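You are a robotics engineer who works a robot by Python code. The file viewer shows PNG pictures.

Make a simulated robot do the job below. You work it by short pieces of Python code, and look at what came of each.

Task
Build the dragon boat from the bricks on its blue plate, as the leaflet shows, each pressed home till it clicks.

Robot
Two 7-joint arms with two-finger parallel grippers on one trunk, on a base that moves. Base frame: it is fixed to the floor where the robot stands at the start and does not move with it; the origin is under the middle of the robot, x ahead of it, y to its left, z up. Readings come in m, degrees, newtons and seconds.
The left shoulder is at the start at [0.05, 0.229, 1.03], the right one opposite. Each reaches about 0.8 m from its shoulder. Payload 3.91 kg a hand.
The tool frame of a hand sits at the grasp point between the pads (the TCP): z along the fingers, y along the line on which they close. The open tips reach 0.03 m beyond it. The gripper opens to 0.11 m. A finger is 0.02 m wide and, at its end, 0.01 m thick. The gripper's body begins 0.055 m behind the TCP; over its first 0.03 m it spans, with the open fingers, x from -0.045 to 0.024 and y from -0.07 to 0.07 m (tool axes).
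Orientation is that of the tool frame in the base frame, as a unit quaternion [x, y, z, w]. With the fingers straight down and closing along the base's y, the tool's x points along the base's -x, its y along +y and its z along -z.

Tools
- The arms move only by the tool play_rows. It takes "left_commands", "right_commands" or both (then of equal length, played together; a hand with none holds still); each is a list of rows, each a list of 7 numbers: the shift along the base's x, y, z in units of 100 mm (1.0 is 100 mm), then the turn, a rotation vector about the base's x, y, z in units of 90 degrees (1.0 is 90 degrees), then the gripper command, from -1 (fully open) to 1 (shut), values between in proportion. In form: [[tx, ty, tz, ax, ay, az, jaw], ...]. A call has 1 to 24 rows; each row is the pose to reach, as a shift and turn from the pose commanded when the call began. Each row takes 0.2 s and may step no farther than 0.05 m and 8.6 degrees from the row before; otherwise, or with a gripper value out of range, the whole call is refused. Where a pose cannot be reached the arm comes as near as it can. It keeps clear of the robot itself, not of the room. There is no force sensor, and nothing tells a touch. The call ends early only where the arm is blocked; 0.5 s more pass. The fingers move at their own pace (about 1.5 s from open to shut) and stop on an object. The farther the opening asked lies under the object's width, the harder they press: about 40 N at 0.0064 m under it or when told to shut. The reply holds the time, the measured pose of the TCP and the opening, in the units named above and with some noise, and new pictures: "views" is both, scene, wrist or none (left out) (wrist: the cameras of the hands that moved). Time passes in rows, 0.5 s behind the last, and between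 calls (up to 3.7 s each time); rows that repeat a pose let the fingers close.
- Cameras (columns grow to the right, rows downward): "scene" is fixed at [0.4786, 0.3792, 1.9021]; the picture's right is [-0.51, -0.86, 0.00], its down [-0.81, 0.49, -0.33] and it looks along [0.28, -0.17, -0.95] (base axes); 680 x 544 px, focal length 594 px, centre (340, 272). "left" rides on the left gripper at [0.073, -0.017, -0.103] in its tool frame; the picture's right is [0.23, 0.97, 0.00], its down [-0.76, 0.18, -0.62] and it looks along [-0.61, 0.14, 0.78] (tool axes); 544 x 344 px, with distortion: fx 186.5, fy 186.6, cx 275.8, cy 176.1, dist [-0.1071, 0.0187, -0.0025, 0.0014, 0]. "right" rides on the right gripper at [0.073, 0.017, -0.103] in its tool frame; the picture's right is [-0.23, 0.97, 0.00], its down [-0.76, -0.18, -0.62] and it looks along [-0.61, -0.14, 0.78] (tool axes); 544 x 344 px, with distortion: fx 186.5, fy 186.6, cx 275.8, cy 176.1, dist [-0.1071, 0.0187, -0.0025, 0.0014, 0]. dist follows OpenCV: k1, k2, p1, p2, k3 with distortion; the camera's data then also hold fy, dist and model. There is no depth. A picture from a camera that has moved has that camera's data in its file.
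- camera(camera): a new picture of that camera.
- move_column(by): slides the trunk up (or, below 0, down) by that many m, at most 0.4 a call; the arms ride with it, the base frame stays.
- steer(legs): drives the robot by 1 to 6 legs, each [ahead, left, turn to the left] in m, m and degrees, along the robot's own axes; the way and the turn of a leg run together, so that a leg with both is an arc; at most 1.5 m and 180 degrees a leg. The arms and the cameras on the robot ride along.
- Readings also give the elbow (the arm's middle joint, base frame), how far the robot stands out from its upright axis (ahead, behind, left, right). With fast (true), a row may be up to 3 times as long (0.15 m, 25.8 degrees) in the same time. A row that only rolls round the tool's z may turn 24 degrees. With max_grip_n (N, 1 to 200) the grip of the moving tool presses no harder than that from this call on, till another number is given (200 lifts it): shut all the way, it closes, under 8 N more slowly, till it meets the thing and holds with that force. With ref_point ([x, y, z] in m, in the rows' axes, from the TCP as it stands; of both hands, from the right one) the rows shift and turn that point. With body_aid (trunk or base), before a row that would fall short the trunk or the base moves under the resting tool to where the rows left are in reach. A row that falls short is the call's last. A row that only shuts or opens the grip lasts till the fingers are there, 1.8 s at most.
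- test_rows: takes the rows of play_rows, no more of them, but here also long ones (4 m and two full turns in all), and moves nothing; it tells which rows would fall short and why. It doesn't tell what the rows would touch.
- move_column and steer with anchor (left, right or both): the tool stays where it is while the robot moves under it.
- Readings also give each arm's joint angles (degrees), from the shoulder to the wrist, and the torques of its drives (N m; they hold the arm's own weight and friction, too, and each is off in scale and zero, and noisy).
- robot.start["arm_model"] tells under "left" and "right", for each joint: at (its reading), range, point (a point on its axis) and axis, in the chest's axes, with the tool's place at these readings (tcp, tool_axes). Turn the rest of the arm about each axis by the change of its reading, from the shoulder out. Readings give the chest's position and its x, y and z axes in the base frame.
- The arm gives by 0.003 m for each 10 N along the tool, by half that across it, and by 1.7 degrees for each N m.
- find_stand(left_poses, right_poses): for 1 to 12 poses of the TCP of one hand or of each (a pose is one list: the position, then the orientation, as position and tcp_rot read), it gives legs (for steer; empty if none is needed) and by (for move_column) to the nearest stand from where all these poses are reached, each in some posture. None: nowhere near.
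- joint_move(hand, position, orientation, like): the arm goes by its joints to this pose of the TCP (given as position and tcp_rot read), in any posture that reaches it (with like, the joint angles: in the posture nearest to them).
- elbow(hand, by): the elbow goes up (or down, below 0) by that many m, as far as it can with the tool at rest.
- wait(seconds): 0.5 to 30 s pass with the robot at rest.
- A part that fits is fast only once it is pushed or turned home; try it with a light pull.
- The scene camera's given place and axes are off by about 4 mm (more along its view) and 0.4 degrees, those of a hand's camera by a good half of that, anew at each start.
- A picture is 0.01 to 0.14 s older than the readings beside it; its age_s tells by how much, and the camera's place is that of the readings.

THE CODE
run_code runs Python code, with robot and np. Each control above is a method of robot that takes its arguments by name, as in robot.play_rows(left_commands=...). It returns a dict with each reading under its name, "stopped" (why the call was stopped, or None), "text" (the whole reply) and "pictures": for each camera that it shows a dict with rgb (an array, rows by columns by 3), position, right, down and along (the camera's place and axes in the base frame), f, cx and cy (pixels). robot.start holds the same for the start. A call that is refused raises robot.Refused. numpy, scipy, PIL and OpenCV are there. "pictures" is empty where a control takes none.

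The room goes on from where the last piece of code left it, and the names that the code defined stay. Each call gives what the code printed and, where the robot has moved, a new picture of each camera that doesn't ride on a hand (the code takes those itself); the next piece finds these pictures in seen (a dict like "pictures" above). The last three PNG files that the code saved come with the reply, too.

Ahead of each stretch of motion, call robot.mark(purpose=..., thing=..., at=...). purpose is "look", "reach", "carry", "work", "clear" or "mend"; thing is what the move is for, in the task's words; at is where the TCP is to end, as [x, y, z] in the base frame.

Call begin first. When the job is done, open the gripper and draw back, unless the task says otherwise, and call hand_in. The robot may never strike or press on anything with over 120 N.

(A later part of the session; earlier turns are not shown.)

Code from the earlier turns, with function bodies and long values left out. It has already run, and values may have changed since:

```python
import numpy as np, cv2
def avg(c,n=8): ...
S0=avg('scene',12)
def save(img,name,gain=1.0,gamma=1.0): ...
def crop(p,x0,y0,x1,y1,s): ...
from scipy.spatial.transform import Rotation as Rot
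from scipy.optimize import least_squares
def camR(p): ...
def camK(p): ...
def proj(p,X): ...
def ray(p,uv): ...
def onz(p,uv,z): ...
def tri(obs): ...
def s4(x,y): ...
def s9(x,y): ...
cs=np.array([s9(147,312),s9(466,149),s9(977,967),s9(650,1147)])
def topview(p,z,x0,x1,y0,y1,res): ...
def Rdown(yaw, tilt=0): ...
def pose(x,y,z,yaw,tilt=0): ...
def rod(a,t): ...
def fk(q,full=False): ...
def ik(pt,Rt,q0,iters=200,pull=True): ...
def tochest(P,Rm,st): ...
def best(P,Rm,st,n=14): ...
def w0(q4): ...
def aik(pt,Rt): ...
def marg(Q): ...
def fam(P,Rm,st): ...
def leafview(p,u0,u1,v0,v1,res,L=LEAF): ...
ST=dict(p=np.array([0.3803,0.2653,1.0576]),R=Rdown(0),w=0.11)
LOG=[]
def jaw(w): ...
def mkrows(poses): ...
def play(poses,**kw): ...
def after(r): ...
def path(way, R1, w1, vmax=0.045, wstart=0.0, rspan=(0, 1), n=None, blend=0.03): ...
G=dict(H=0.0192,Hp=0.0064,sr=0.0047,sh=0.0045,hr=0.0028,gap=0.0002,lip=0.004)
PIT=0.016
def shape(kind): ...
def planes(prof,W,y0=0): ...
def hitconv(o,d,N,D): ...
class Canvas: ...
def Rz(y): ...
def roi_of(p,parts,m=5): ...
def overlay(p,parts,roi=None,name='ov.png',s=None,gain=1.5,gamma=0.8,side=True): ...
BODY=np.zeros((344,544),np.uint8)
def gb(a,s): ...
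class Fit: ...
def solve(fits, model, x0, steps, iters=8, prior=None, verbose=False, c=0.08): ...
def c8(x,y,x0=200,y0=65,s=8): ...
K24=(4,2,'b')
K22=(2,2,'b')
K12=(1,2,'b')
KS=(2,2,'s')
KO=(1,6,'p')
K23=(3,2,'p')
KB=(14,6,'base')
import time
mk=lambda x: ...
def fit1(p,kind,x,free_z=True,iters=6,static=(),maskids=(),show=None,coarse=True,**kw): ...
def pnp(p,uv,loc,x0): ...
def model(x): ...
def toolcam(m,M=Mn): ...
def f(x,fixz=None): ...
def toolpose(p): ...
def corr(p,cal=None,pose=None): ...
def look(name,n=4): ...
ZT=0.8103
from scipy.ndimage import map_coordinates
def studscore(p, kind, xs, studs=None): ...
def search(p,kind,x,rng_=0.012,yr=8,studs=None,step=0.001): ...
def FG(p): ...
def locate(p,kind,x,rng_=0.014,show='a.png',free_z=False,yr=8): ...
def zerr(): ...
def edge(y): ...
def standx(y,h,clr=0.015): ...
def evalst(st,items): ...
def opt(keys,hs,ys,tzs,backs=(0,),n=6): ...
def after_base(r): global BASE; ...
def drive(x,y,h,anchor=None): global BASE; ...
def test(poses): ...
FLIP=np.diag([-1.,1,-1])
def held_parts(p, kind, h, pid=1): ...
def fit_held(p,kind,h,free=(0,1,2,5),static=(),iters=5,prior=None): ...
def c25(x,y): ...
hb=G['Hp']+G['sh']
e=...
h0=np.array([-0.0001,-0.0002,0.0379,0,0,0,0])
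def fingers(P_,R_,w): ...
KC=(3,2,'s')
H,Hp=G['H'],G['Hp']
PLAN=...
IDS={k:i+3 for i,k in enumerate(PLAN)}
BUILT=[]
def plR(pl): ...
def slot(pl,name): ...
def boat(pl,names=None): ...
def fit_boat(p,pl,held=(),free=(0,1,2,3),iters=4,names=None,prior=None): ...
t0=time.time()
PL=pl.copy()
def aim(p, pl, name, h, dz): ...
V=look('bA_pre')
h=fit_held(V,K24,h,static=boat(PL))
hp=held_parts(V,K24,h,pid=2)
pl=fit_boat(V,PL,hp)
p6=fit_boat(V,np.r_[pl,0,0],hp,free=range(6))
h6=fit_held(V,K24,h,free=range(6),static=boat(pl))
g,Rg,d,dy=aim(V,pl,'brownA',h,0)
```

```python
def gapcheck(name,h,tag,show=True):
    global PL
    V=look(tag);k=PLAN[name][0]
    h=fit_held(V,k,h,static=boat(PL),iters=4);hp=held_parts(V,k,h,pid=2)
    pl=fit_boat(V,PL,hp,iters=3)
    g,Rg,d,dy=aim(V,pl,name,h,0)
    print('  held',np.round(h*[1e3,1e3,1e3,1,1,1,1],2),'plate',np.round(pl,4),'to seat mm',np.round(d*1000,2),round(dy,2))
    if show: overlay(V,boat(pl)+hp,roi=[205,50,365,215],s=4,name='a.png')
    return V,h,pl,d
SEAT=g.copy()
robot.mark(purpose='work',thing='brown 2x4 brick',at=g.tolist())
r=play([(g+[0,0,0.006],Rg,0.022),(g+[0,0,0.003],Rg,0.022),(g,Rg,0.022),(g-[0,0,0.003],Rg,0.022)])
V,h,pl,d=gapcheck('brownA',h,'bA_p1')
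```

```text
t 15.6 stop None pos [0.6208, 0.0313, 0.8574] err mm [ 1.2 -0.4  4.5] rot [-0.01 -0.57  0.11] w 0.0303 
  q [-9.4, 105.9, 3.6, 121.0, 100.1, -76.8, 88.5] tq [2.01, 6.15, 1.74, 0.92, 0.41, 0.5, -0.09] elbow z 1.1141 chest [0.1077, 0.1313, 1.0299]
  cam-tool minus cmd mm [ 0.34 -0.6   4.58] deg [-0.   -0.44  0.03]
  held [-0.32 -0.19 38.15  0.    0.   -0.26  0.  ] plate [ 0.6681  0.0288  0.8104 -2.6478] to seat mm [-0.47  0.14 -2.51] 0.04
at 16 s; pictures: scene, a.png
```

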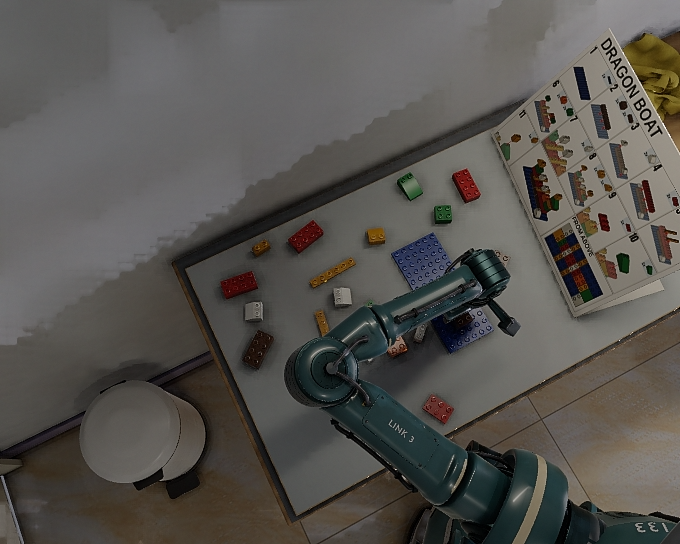

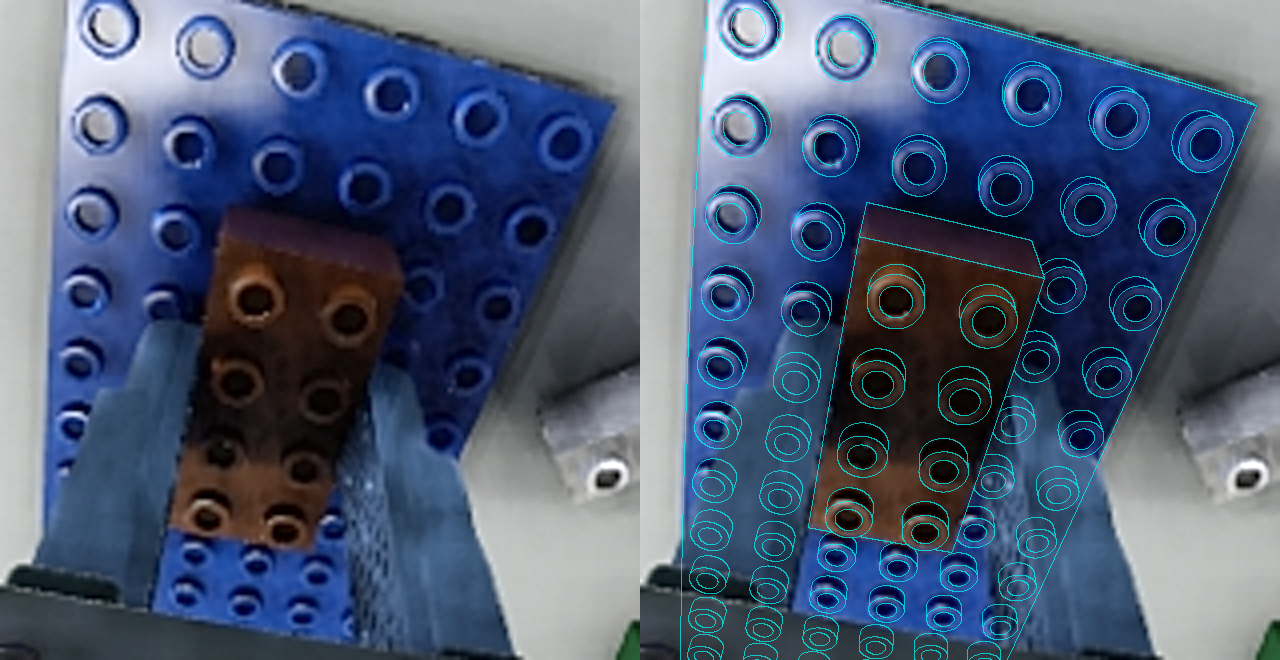

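```python
r=play([(g-[0,0,0.006],Rg,0.022),(g-[0,0,0.009],Rg,0.022)])
V,h,pl,d=gapcheck('brownA',h,'bA_p2')
```

```text
t 16.2 stop None pos [0.6206, 0.0306, 0.8548] err mm [ 1.  -1.1  7.9] rot [-0.02 -0.69  0.11] w 0.0303 
  q [-10.1, 105.9, 3.7, 121.1, 99.7, -76.3, 88.6] tq [1.28, 4.57, 0.02, 0.96, 0.46, 0.81, -0.22] elbow z 1.1143 chest [0.1073, 0.1314, 1.0298]
  cam-tool minus cmd mm [ 1.76 -1.91  7.51] deg [-0.04 -0.63  0.07]
  held [-0.33 -0.17 38.19  0.    0.   -0.25  0.  ] plate [ 0.6682  0.0285  0.8113 -2.6549] to seat mm [-1.85  1.17  1.45] -0.0
at 16 s; pictures: scene, a.png
```

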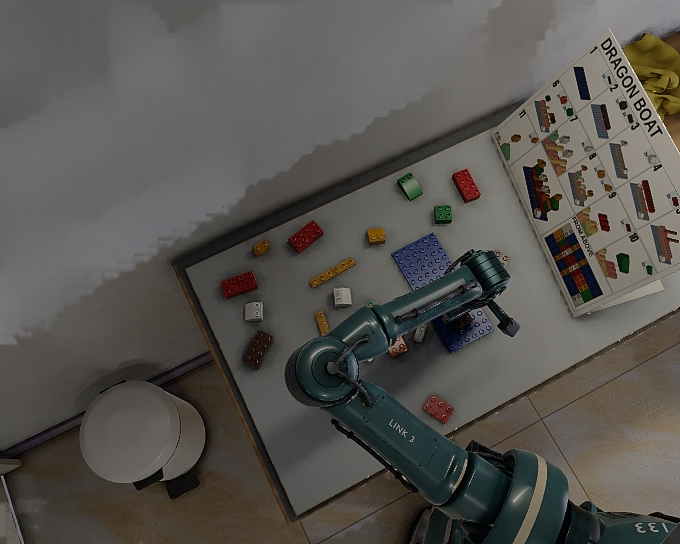

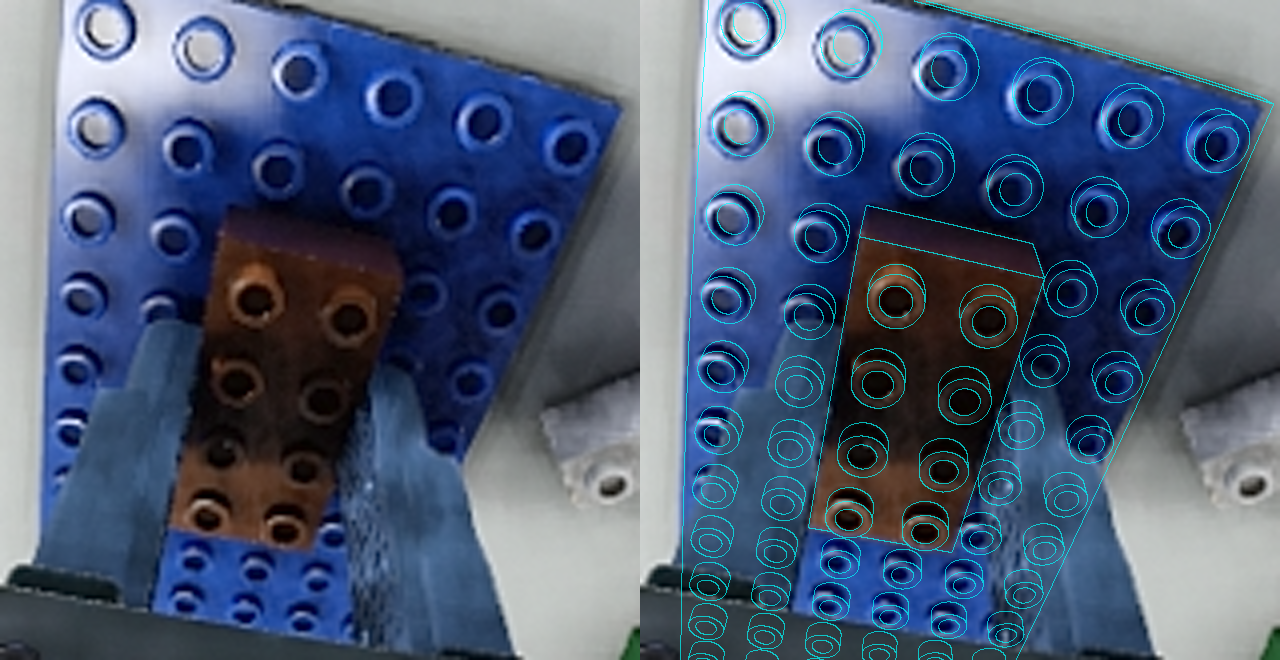

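```python
def visible_studs(p,parts,occ):
    # studs of parts whose tops are seen, as points in the base frame
    roi=[0,0,544,260];cv=Canvas(p,roi,1) ;Z,Lb=cv.render(list(parts)+list(occ));out=[]
    for pid,k,pos,R in parts:
        prof,W,hh,st=shape(k)
        for x,y in st:
            X=pos+R@[x,y,hh+G['sh']];c=camR(p)@(X-p['position'])
            if c[2]<0.02 or np.hypot(c[0],c[1])/c[2]>1.8: continue
            u,v=np.round(proj(p,X)[0]).astype(int)
            if 5<u<538 and 5<v<254 and not BODY[v-3:v+4,u-3:u+4].any() and Lb[v,u]//32==pid and Lb[v,u]%32>=21 and not np.isin(Lb[v-3:v+4,u-3:u+4]//32,(2,60,61)).any(): out.append(X)
    return np.array(out)
def shiftsearch(p,X,rng_=0.003,zr=0.002):
    a=np.arange(8)*np.pi/4
    off=np.r_[[[0,0]],0.0014*np.c_[np.cos(a[::2]),np.sin(a[::2])],0.0038*np.c_[np.cos(a),np.sin(a)]];off=np.c_[off,np.zeros(len(off))]
    I=np.log(np.asarray(p['rgb'],float).max(2)+12);best=np.zeros(3)
    for R_,Zr,st in[(rng_,zr,0.001),(0.00075,0.00075 if zr else 0,0.00025)]:
        g=np.arange(-R_,R_+1e-9,st);D=best+np.stack(np.meshgrid(g,g,np.arange(-Zr,Zr+1e-9,st),indexing='ij'),-1).reshape(-1,3)
        uv=proj(p,(D[:,None,None]+X[None,:,None]+off[None,None]).reshape(-1,3))
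        v=map_coordinates(I,[uv[:,1],uv[:,0]],order=1,mode='nearest').reshape(len(D),len(X),-1)
        ring=v[...,5:];sc=(0.5*ring.mean(-1)+0.5*ring.min(-1)-v[...,:5].mean(-1)).mean(1);best=D[sc.argmax()]
    return best,sc.max()
def see_boat(V,hp=(),rng_=0.004,iters=4,names=None,pl0=None):
    pl=np.array(PL if pl0 is None else pl0,float)
    X=visible_studs(V,boat(pl,names),list(hp)+FG(V));d,sc=shiftsearch(V,X,rng_);pl[:3]+=d
    pl2=fit_boat(V,pl,hp,iters=iters,names=names)
    print('  boat: studs',len(X),'score',round(sc,2),'search',np.round(pl[:3],4),'fit',np.round(pl2,4))
    return pl2
hp=held_parts(V,K24,h,pid=2)
pl=see_boat(V,hp);g_,Rg_,d,dy=aim(V,pl,'brownA',h,0);print(d*1000,dy)
overlay(V,boat(pl)+hp,roi=[205,50,365,215],s=4,name='a.png')
```

```text
boat: studs 21 score 0.62 search [0.6693 0.0271 0.811 ] fit [ 0.6696  0.0276  0.8102 -2.5824]
[-0.53361211  0.14033593  0.38907834] 0.07088081065665644
at 16 s; pictures: a.png
```

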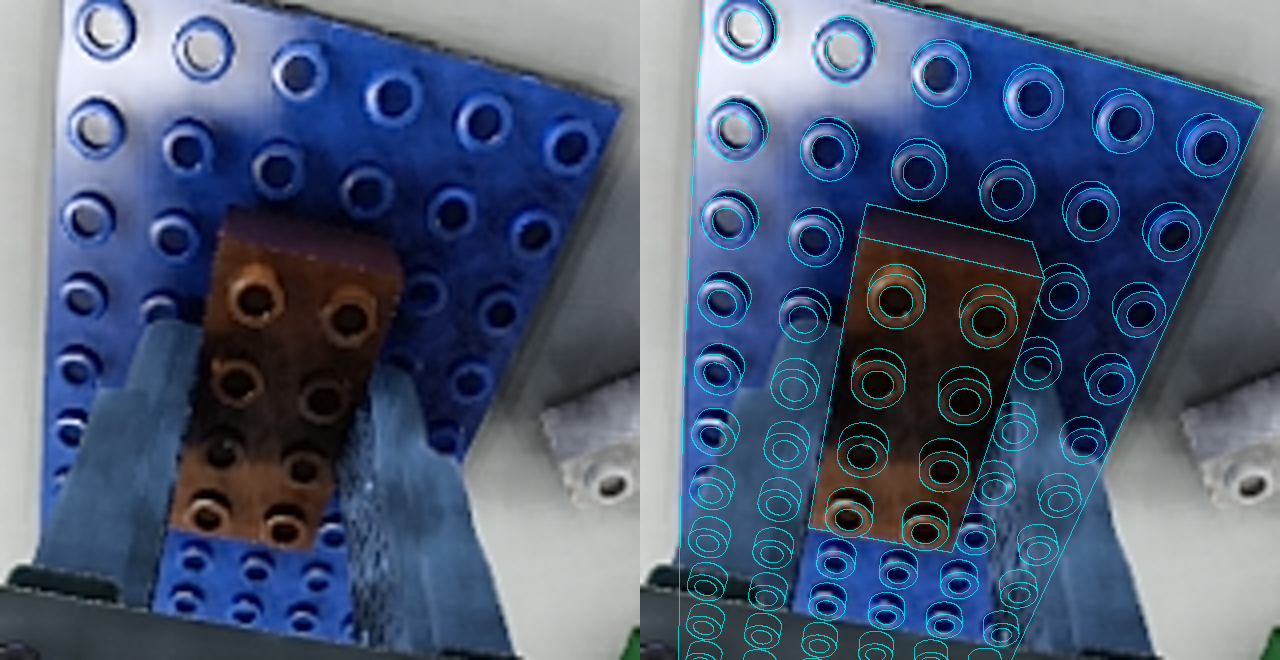

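```python
def gapcheck(name,h,tag,show=True):
    V=look(tag);k=PLAN[name][0]
    h=fit_held(V,k,h,static=boat(PL),iters=4);hp=held_parts(V,k,h,pid=2)
    pl=see_boat(V,hp)
    g,Rg,d,dy=aim(V,pl,name,h,0)
    print('  held',np.round(h*[1e3,1e3,1e3,1,1,1,1],2),'to seat mm',np.round(d*1000,2),round(dy,2))
    if show: overlay(V,boat(pl)+hp,roi=[205,50,365,215],s=4,name='a.png')
    return V,h,pl,d
r=play([(g-[0,0,0.002],Rg,0.022),(g+[0,0,0.002],Rg,0.022)])
V,h,pl,d=gapcheck('brownA',h,'bA_pull')
```

```text
t 17.1 stop None pos [0.6186, 0.032, 0.8554] err mm [-1.   0.3 -2.5] rot [ 0.11 -0.   -0.01] w 0.0303 
  q [-9.2, 105.8, 3.5, 121.2, 100.4, -76.9, 88.4] tq [6.5, 8.52, 4.94, -0.55, 0.1, -0.14, -0.06] elbow z 1.1092 chest [0.1093, 0.1308, 1.0293]
  cam-tool minus cmd mm [-0.41 -1.21 -2.86] deg [ 0.08 -0.01 -0.1 ]
  boat: studs 21 score 0.6 search [0.667  0.0281 0.8112] fit [ 0.6671  0.0281  0.8108 -2.8099]
  held [-0.15 -0.23 37.9   0.    0.   -0.24  0.  ] to seat mm [-0.2   0.15  0.11] 0.02
at 17 s; pictures: scene, a.png
```

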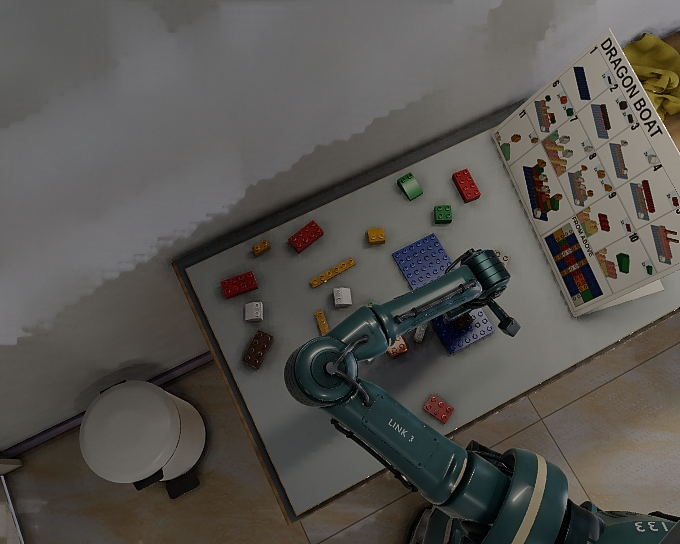

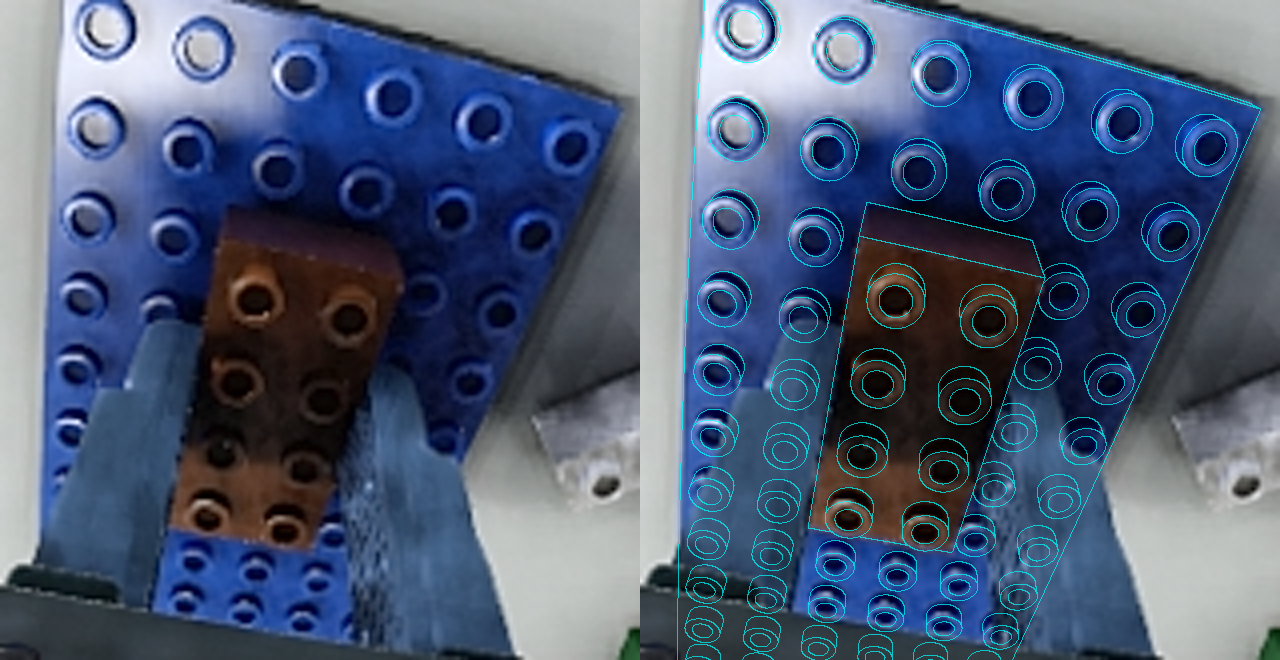

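```python
robot.mark(purpose='clear',thing='brown 2x4 brick',at=(g+[0,0,0.04]).tolist())
g0_=g-[0,0,0.0005]
r=play([(g0_,Rg,0.022),(g0_,Rg,0.052),(g+[0,0,0.015],Rg,0.052),(g+[0,0,0.04],Rg,0.06)])
BUILT.append('brownA')
V=look('bA_done');PL=see_boat(V,pl0=[0.6672,0.0281,0.8103,-2.8])
overlay(V,boat(PL),roi=[205,20,365,215],s=4,name='a.png')
# scene camera correction
kinds={'brown22':K22,'brownA':K24,'brownB':K24,'wsA':KS,'wsB':KS,'redA':K24,'redB':K24,'redC':K24,'oarA':KO,'oarB':KO,'orange':K22,'greenA':K22,'greenB':K22,'w12A':K12,'w12B':K12,'y22':K22,'yslope':KS,'red23':K23,'gcurve':KC,'y12':K12}
yaw0={'brown22':28,'brownA':-9,'brownB':-57,'wsA':-120,'wsB':60,'redA':-6,'redB':-81,'redC':83,'oarA':0,'oarB':80,'orange':-4,'greenA':10,'greenB':-30,'w12A':35,'w12B':-75,'y22':22,'yslope':-30,'red23':24,'gcurve':177,'y12':2}
known=[(KB,[0.6688,0.0295,ZT,-2.55]),(K24,[0.5557,0.3553,ZT,-10.2]),(K22,[0.4892,0.2275,ZT,22.2]),(K23,[0.487,0.1564,ZT,24.6])]
def scam(x):
    q=dict(S0);M=camR(S0)@Rot.from_rotvec(x[:3],degrees=True).as_matrix().T;q.update(position=S0['position']+x[3:6],right=M[0],down=M[1],along=M[2]);return q
Xk=np.array([Rz(-2.55)@[a,b,0.011]+[0.6688,0.0295,ZT] for a,b in[(.104,.04),(.104,-.04),(-.104,-.04),(-.104,.04)]]+[[0.5557,0.3553,ZT+0.022],[0.4892,0.2275,ZT+0.022]])
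uvk=np.r_[cs,[s4(495,1128),s4(822,1110)]]
s_=least_squares(lambda x:np.r_[(proj(scam(x),Xk)-uvk).ravel()/0.3,x[:3]/0.4,x[3:]/0.005],np.zeros(6),x_scale=[.1]*3+[.001]*3);print(np.round(s_.x,4),np.round(s_.fun,1))
SC=scam(s_.x)
LOOSE={}
for k,uv in dict(brown22=(1199,438),brownB=(233,795),wsA=(572,583),wsB=(216,643),redA=(1068,138),redB=(423,342),redC=(156,533),oarA=(532,487),oarB=(505,740),orange=(785,775),greenA=(682,642),greenB=(974,251),w12A=(882,724),w12B=(662,810),y22=(822,1110),yslope=(706,340),red23=(954,1033),gcurve=(840,143),y12=(245,387)).items():
    hh={'p':0.008,'b':0.021,'s':0.015}[kinds[k][2]]
    X=onz(SC,s4(*uv),ZT+hh)[0]
    LOOSE[k]=fit1(SC,kinds[k],[X[0],X[1],ZT,yaw0[k]],free_z=False,coarse=False,iters=8);print(k,np.round(LOOSE[k],4))
overlay(SC,[(i+1,kinds[k],x[:3],Rz(x[3])) for i,(k,x) in enumerate(LOOSE.items())],roi=[210,160,520,450],s=4,side=False,name='b.png')
```

```text
t 18.7 stop None pos [0.6188, 0.031, 0.8956] err mm [-0.8 -0.7 -0.3] rot [ 0.    0.   -0.01] w 0.0603 
  q [-4.3, 107.5, 5.1, 120.0, 105.5, -81.8, 87.0] tq [5.19, 8.95, 4.77, -1.0, 0.01, -0.03, -0.06] elbow z 1.1222 chest [0.1092, 0.1308, 1.0294]
  cam-tool minus cmd mm [-0.32 -0.95 -0.86] deg [-0.01  0.05 -0.08]
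  boat: studs 59 score 0.52 search [0.6662 0.0284 0.8098] fit [ 0.666   0.0286  0.8094 -2.8203]
[-3.391e-01  1.638e-01  3.582e-01  3.000e-04 -4.400e-03  2.200e-03] [ 0.1 -0.5 -0.8  0.6  0.4  0.4  0.2 -0.3 -0.5  0.   0.7 -0.3 -0.8  0.4
  0.9  0.1 -0.9  0.4]
brown22 [ 0.6615 -0.0984  0.8103 28.2464]
brownB [  0.7459   0.3849   0.8103 -56.5381]
wsA [   0.7537    0.199     0.8103 -113.2079]
wsB [ 0.8143  0.3581  0.8103 60.5809]
redA [ 0.8288 -0.1375  0.8103 -8.7288]
redB [  0.8964   0.1988   0.8103 -79.7488]
redC [ 0.8743  0.3578  0.8103 80.1805]
oarA [0.8065 0.191  0.8103 0.9549]
oarB [ 0.7063  0.2633  0.8103 77.4248]
orange [ 0.6232  0.1628  0.8103 -4.9912]
greenA [ 0.7011  0.1699  0.8103 11.2601]
greenB [  0.8     -0.0607   0.8103 -27.6708]
w12A [ 0.6204  0.1103  0.8103 38.6658]
w12B [  0.6381   0.2187   0.8103 -70.7075]
y22 [ 0.4888  0.2282  0.8103 22.1682]
yslope [  0.8296   0.0782   0.8103 -21.5012]
red23 [ 0.4863  0.158   0.8103 24.9135]
gcurve [ 8.853000e-01 -3.870000e-02  8.103000e-01  1.831913e+02]
y12 [0.9194 0.2861 0.8103 3.3806]
at 19 s; pictures: scene, a.png, b.png
```

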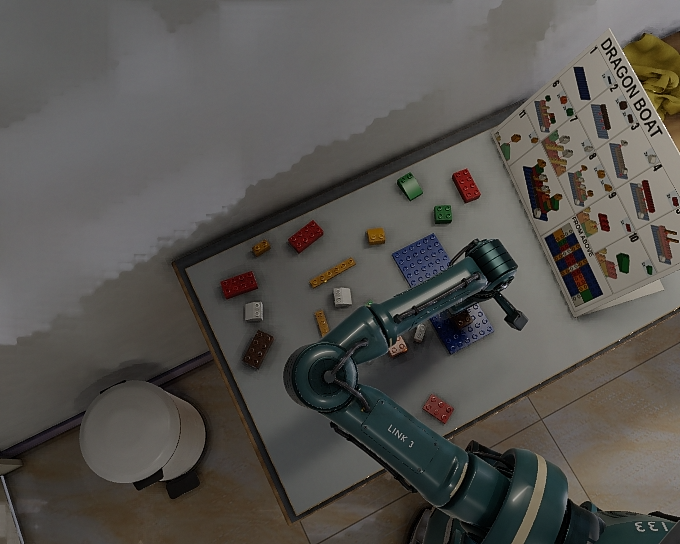

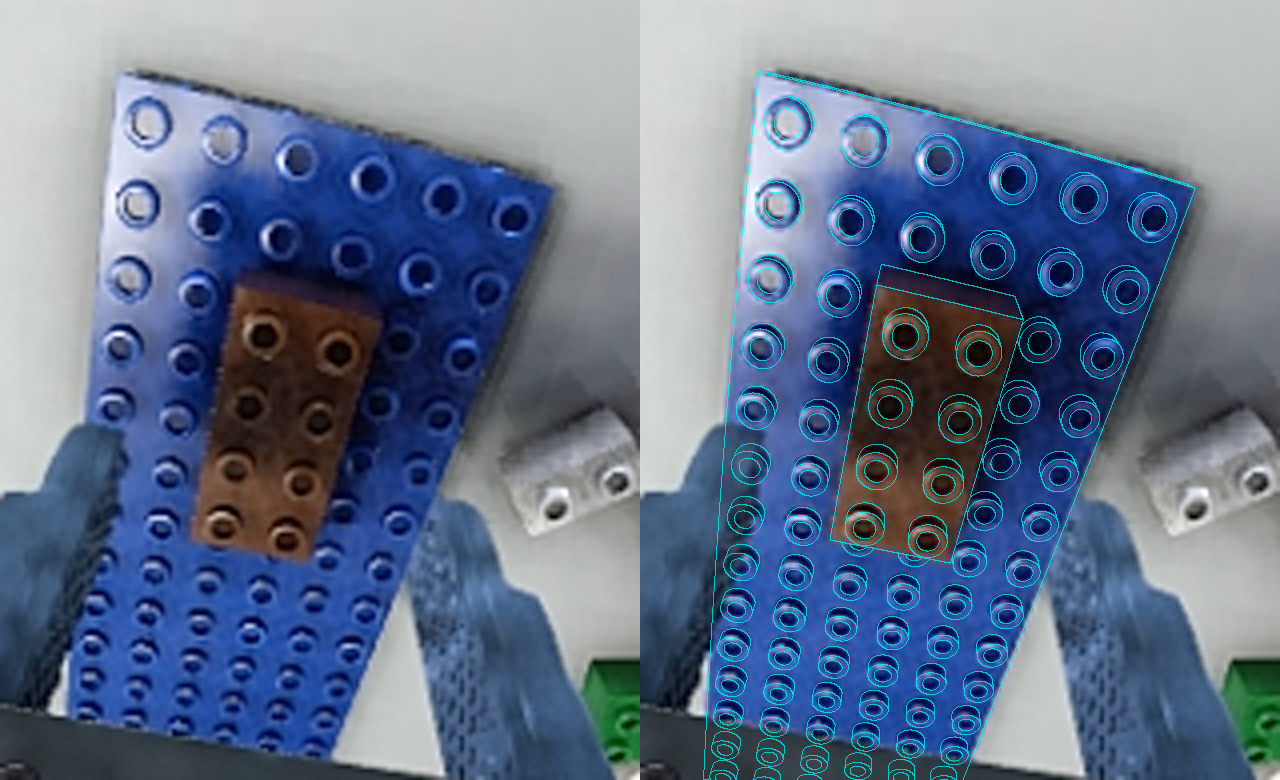

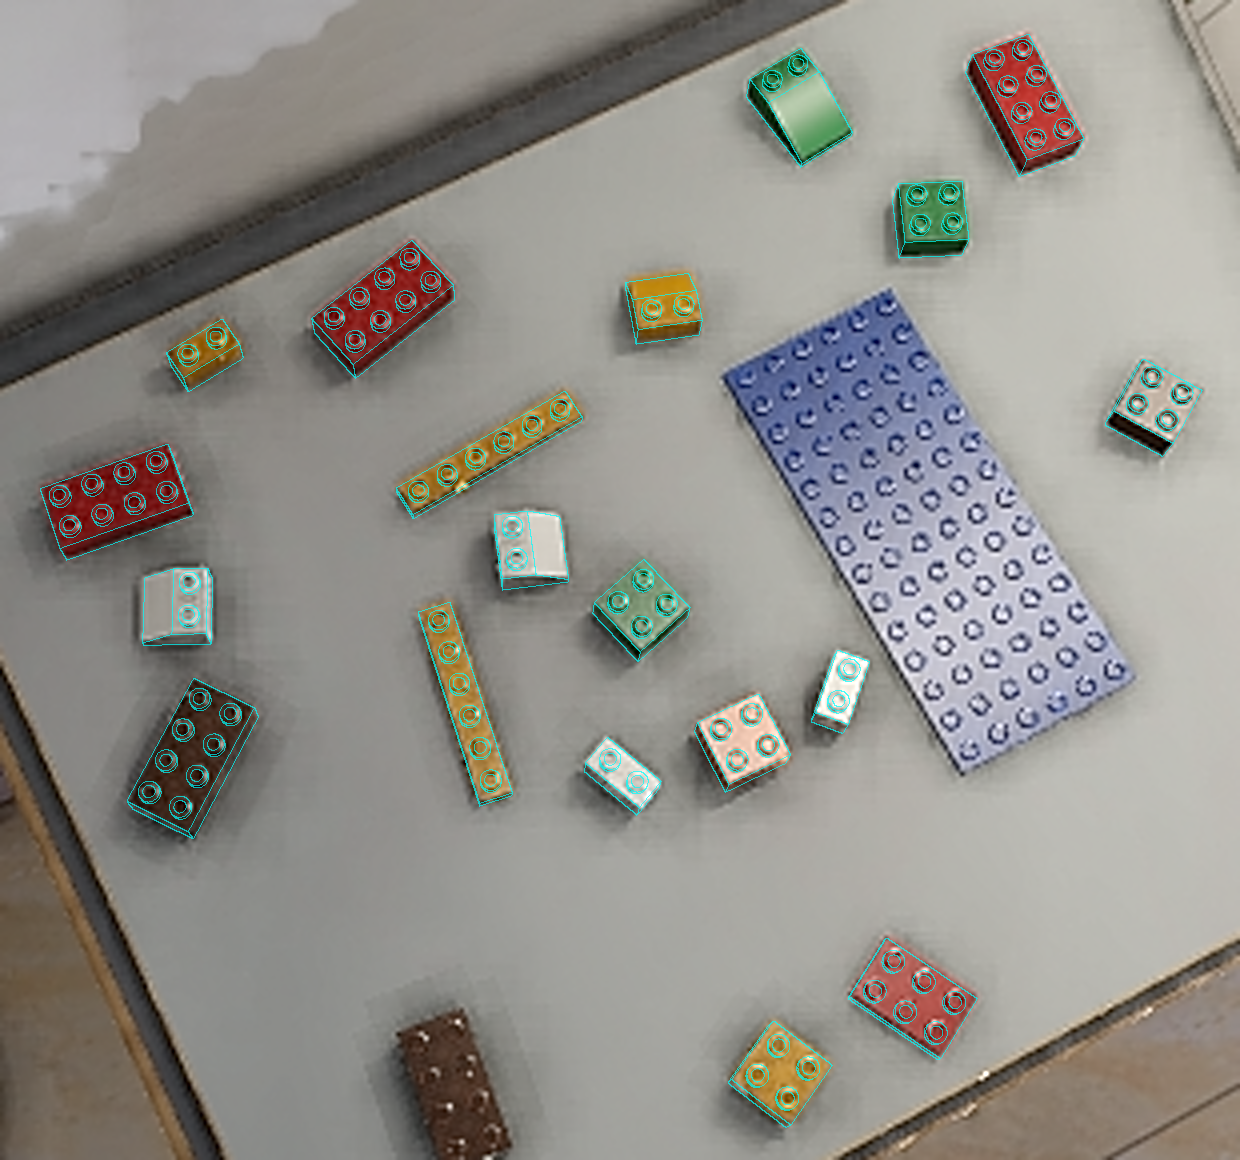

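```python
THING={'brown22':'brown 2x2 brick','brownB':'brown 2x4 brick','wsA':'white slope brick','wsB':'white slope brick','redA':'red 2x4 brick','redB':'red 2x4 brick','redC':'red 2x4 brick','oarA':'yellow 1x6 plate','oarB':'yellow 1x6 plate','orange':'orange 2x2 brick','greenA':'green 2x2 brick','greenB':'green 2x2 brick','w12A':'white 1x2 brick','w12B':'white 1x2 brick','y22':'yellow 2x2 brick','yslope':'yellow slope brick','red23':'red 2x3 plate','gcurve':'green slope brick','y12':'yellow 1x2 brick'}
CUR={}
def yawof(R): 
    M=R.as_matrix();return np.degrees(np.arctan2(-M[0,1],M[1,1]))
def safeplay(ps,**kw):
    t=test(ps)
    if 'every row is in reach' not in t: raise RuntimeError(t)
    return play(ps,**kw)
def reach(name,flip=0,w=0.062,gx=0.0,hz=0.888,via=(),tip=0.009,dry=False):
    # flip: part's yaw minus hand's yaw; gx: grip point along the part's x
    x=LOOSE[name];yaw=x[3]-flip
    CUR.clear();CUR.update(name=name,kind=kinds[name],flip=flip,w=w,gx=gx,tip=tip,ww=kinds[name][1]*PIT-0.0105)
    g=x[:3]+Rz(x[3])@[gx,0,0];g[2]=hz
    ps=path(list(via)+[g],Rdown(yaw),w,blend=0.05)
    if dry: print(len(ps),test(ps+[(g-[0,0,hz-ZT-0.03-tip],Rdown(yaw),w)]));return
    robot.mark(purpose='reach',thing=THING[name],at=[g[0],g[1],ZT+0.03+tip])
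    safeplay(ps);V=look(name+'_hover')
    x=locate(V,kinds[name],[x[0],x[1],ZT,x[3]],0.007,yr=6);print('  moved from map mm',np.round((x[:2]-LOOSE[name][:2])*1000,1));CUR.update(x=x,V=V)
def grasp():
    x,V=CUR['x'],CUR['V'];name=CUR['name']
    g=x[:3]+Rz(x[3])@[CUR['gx'],0,0]+(V['cmd'][0]-V['tp']);g[2]=ZT+0.03+CUR['tip']+0.0008;R=Rdown(x[3]-CUR['flip'])
    robot.mark(purpose='reach',thing=THING[name],at=g.tolist())
    ps=path([g+[0,0,0.02],g],R,CUR['w'],vmax=0.016,rspan=(0,0.6),blend=0.01)
    safeplay(ps+[(g,R,CUR['ww'])])
    V=look(name+'_grasp');k=CUR['kind']
    xx=locate(V,k,[x[0],x[1],ZT,x[3]],0.003,yr=2,show=None)
    h=np.r_[V['tR'].T@(xx[:3]-V['tp']),0,0,0,CUR['flip']]
    h=fit_held(V,k,h);CUR['h']=h;print('  held',np.round(h*[1e3,1e3,1e3,1,1,1,1],2))
    overlay(V,held_parts(V,k,h),name='a.png')
reach('brown22',dry=True)
reach('brown22')
```

```text
5 every row is in reach
t 20.2 stop None pos [0.6616, -0.0992, 0.8884] err mm [ 0.1 -0.8  0.4] rot [ 0.25 -0.06  0.24] w 0.0624 
  q [-41.5, 133.9, 25.7, 92.8, 122.8, -67.3, 109.5] tq [11.08, 4.29, 4.25, -2.46, 0.06, -0.06, -0.08] elbow z 1.1831 chest [0.1091, 0.1308, 1.0294]
  cam-tool minus cmd mm [-0.34 -0.4  -1.53] deg [ 0.16 -0.03  0.25]
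  search [ 0.6608 -0.0974  0.8103 29.7464] score 0.72 fit [ 0.6606 -0.0974  0.8103 27.8748]
  moved from map mm [-1.  1.]
at 20 s; pictures: scene, a.png
```

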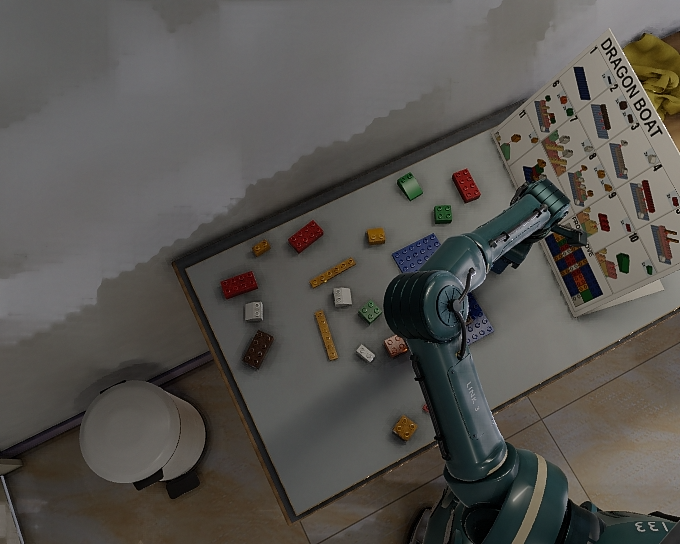

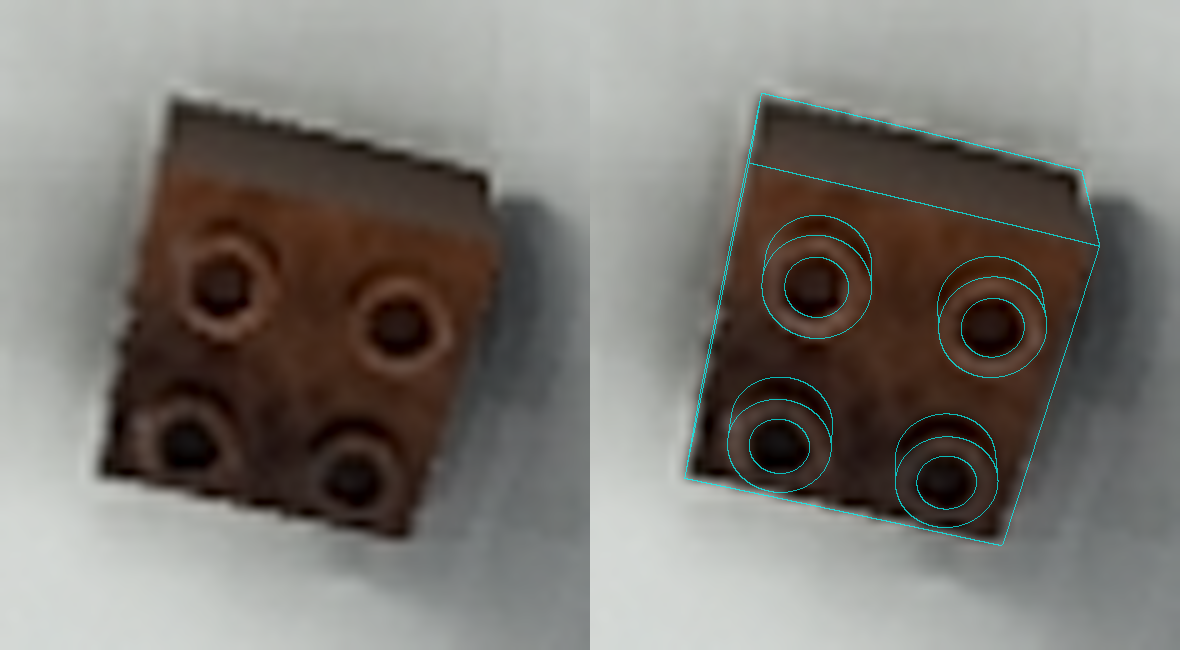

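```python
def nominal(pl,name,h,dz,off=(0,0)):
    s=slot(pl,name);yaw=pl[3]+PLAN[name][4]-h[6]+h[5];R=Rdown(yaw)
    return s[2]+[0,0,dz]+Rz(pl[3])@[off[0],off[1],0]-R.apply(h[:3]),R
def measure(tag,show=True,roi=[205,40,365,215],free=(0,1,2,5)):
    global PL
    V=look(CUR['name']+'_'+tag);k=CUR['kind'];name=CUR['slot']
    h=fit_held(V,k,CUR['h'],static=boat(PL),iters=4,free=free,prior=[1e-3,1e-3,3e-4,1,1,1]);hp=held_parts(V,k,h,pid=2)
    pl=see_boat(V,hp)
    g,Rg,d,dy=aim(V,pl,name,h,0)
    dl=Rz(-pl[3])@d
    print('  held',np.round(h*[1e3,1e3,1e3,1,1,1,1],2),'to seat mm',np.round(dl*1000,2),'yaw',round(dy,2))
    if show: overlay(V,boat(pl)+hp,roi=roi,s=4,name='b.png')
    CUR.update(h=h,V=V,pl=pl,d=dl,dy=dy,aim=(g,Rg))
    return dl
def carry(slotname,off=(0,0),top=None,via=(),dz=None,**kw):
    CUR['slot']=slotname;h=CUR['h']
    g,R=nominal(PL,slotname,h,dz or G['sh']+0.005,off)
    top=max(top or 0.895,g[2]+0.015)
    way=[[ST['p'][0],ST['p'][1],max(0.895,top-0.0)]]+list(via)+[[g[0],g[1],top],g]
    ps=path(way,R,CUR['ww'],rspan=(0.12,0.8),blend=0.022,vmax=0.04)
    robot.mark(purpose='carry',thing=THING[CUR['name']],at=g.tolist())
    if len(ps)>24: raise RuntimeError('long')
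    safeplay(ps);return measure('pre',**kw)
grasp()
if abs(LOG[-1]['w']-0.0303)<0.002: carry('brown22',off=(0.004,0))
```

```text
t 22.0 stop None pos [0.6606, -0.0976, 0.8496] err mm [-0.3 -0.6 -0.5] rot [ 0.28 -0.17  0.  ] w 0.0304 
  q [-45.5, 133.5, 24.8, 94.1, 120.5, -62.2, 110.2] tq [10.75, 4.3, 3.82, -2.13, 0.04, -0.11, -0.04] elbow z 1.1711 chest [0.1092, 0.1308, 1.0294]
  cam-tool minus cmd mm [-0.45 -0.35 -1.43] deg [ 0.14 -0.15 -0.01]
  search [ 0.6608 -0.0977  0.8103 28.3748] score 0.51 fit [ 0.6607 -0.0976  0.8103 27.8486]
  held [-7.800e-01 -1.100e-01  3.987e+01  0.000e+00  0.000e+00  2.000e-02
  0.000e+00]
t 23.8 stop None pos [0.6689, 0.0264, 0.864] err mm [-0.3 -2.1 -1.3] rot [ 0.34 -0.12  0.39] w 0.0304 
  q [-15.5, 106.5, 9.1, 110.3, 102.6, -78.3, 79.7] tq [7.05, 9.45, 5.13, -0.4, 0.05, -0.04, 0.0] elbow z 1.1124 chest [0.1093, 0.1308, 1.0294]
  cam-tool minus cmd mm [ 0.39 -1.62 -1.63] deg [0.29 0.03 0.3 ]
  boat: studs 39 score 0.52 search [0.6668 0.0286 0.8101] fit [ 0.6667  0.0289  0.8098 -2.8299]
  held [-0.69 -0.11 39.45  0.    0.    0.25  0.  ] to seat mm [-3.63  1.75 -7.98] yaw -0.08
at 24 s; pictures: scene, a.png, b.png
```

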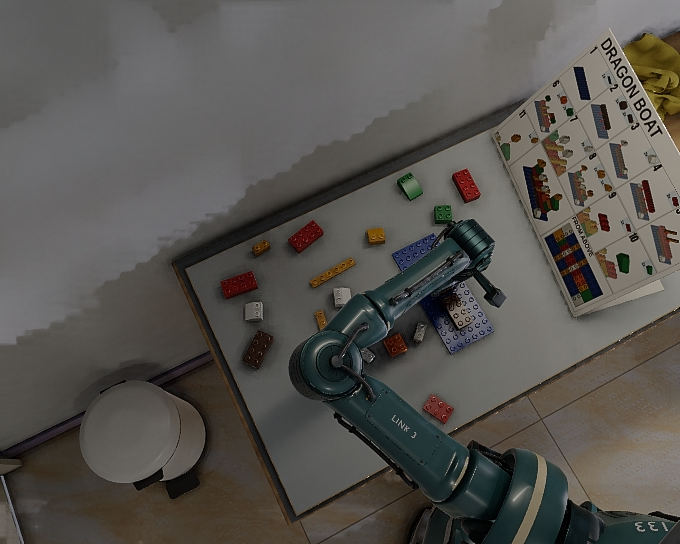

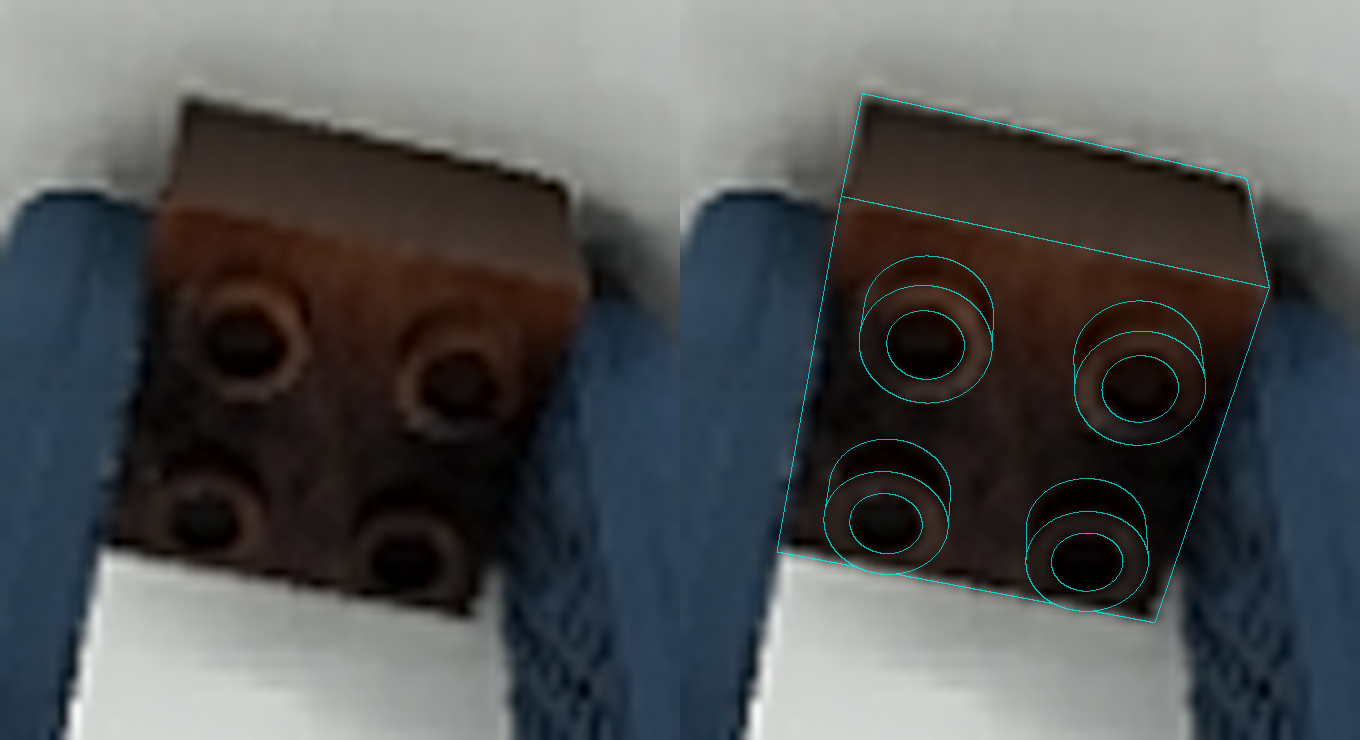

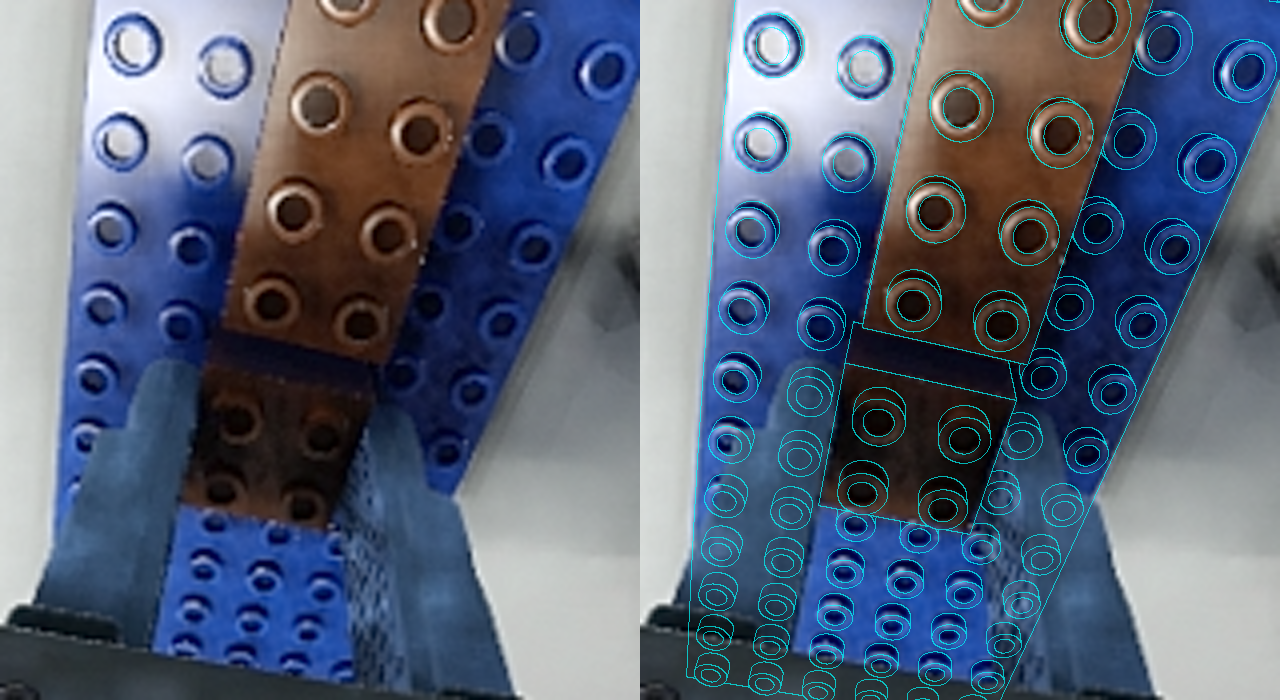

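```python
np.set_printoptions(suppress=True,linewidth=150)
BIAS=np.array([0.0003,-0.0001,-0.0002])
def enter(depth=0.0005,extra=(0,0)):
    g,R=CUR['aim'];g=g+Rz(CUR['pl'][3])@(BIAS+[extra[0],extra[1],0]);CUR['seat']=(g,R);w=CUR['ww']
    robot.mark(purpose='work',thing=THING[CUR['name']],at=g.tolist())
    z0=ST['p'][2]-g[2];ps=[]
    if np.linalg.norm((g-ST['p'])[:2])>0.002: ps.append((np.r_[g[:2]*0.75+ST['p'][:2]*0.25,g[2]+max(0.007,z0-0.002)],R,w))
    ps+=[(g+[0,0,0.0062],R,w),(g+[0,0,0.0035],R,w),(g-[0,0,depth],R,w)]
    play(ps)
enter();measure('in')
```

```text
t 25.0 stop None pos [0.6657, 0.0306, 0.8605] err mm [-0.3  0.2  3.9] rot [ 0.11 -0.12 -0.1 ] w 0.0304 
  q [-14.2, 105.2, 7.7, 111.5, 101.3, -78.4, 79.9] tq [3.57, 7.68, 3.03, 0.01, 0.01, 0.57, -0.01] elbow z 1.1078 chest [0.1086, 0.1301, 1.0299]
  cam-tool minus cmd mm [0.34 0.55 2.61] deg [ 0.11 -0.13 -0.09]
  boat: studs 36 score 0.5 search [0.6668 0.0293 0.8101] fit [ 0.6668  0.0297  0.8098 -2.7848]
  held [-0.58 -0.14 39.45  0.    0.   -0.48  0.  ] to seat mm [-0.18 -1.12 -3.53] yaw -0.3
at 25 s; pictures: scene, b.png
```

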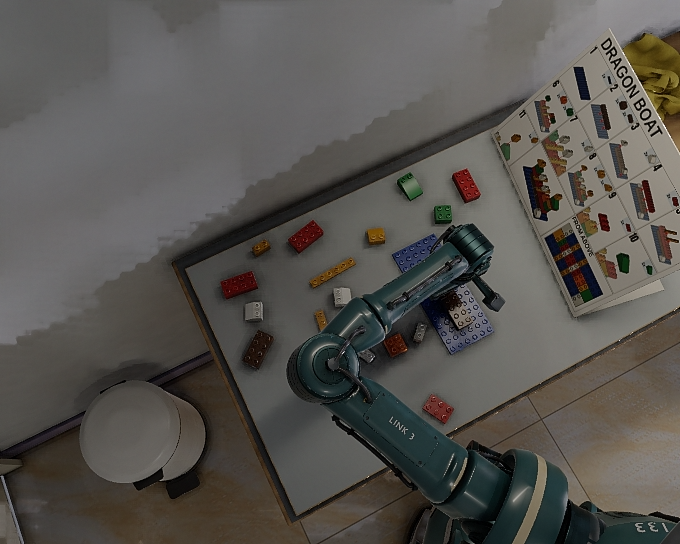

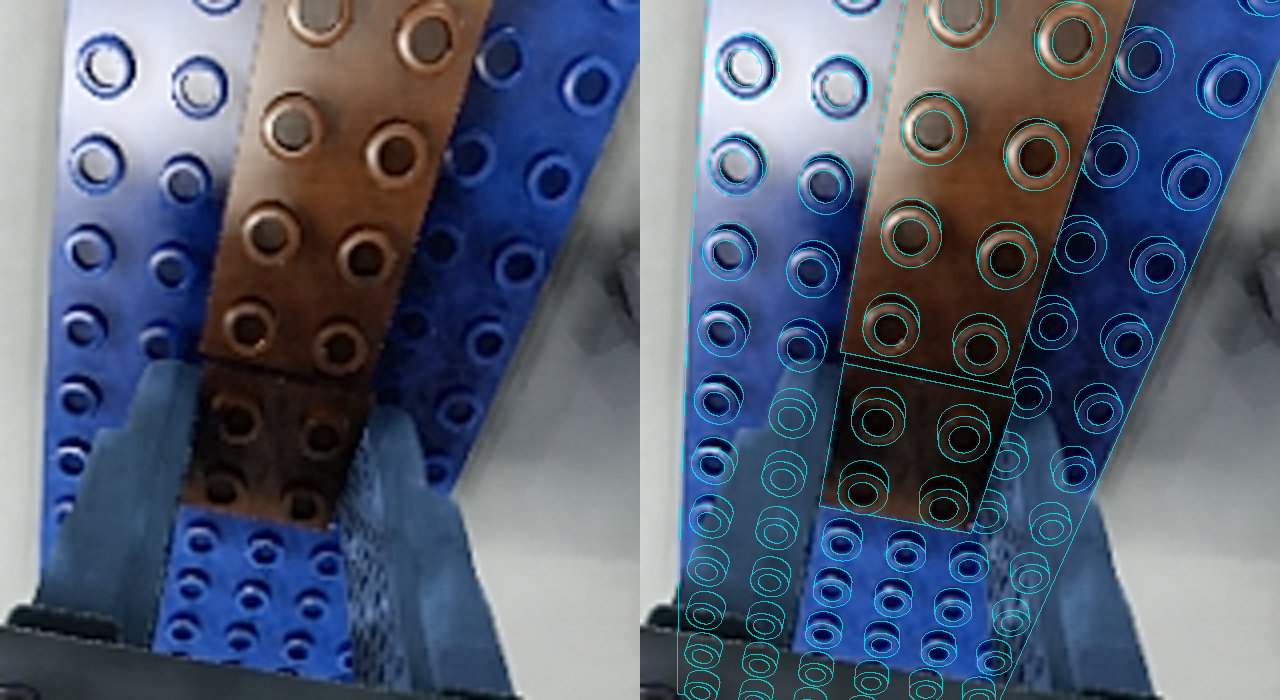

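```python
def nudge(gain=1.15,lift=0.003,depth=0.0005):
    g,R=CUR['seat'];d=CUR['d']+BIAS;w=CUR['ww']
    g=g+Rz(CUR['pl'][3])@[gain*d[0],gain*d[1],0];R=Rot.from_euler('z',0.5*CUR['dy'],degrees=True)*R;CUR['seat']=(g,R)
    play([(g+[0,0,lift],R,w),(g-[0,0,depth],R,w)])
nudge();measure('in2')
```

```text
t 25.7 stop None pos [0.6666, 0.0289, 0.8582] err mm [ 0.5 -0.   1.6] rot [ 0.33 -0.35  0.16] w 0.0304 
  q [-15.3, 105.7, 8.3, 111.3, 101.5, -77.9, 80.1] tq [5.06, 7.29, 3.09, 0.17, 0.06, 0.06, -0.03] elbow z 1.1093 chest [0.1086, 0.13, 1.0297]
  cam-tool minus cmd mm [-0.12 -0.94  1.78] deg [ 0.24 -0.09  0.05]
  boat: studs 36 score 0.51 search [0.666  0.0278 0.8106] fit [ 0.6661  0.028   0.8102 -3.0071]
  held [-0.73 -0.1  39.6   0.    0.   -0.33  0.  ] to seat mm [-0.63 -0.07 -2.18] yaw -0.35
at 26 s; pictures: scene, b.png
```

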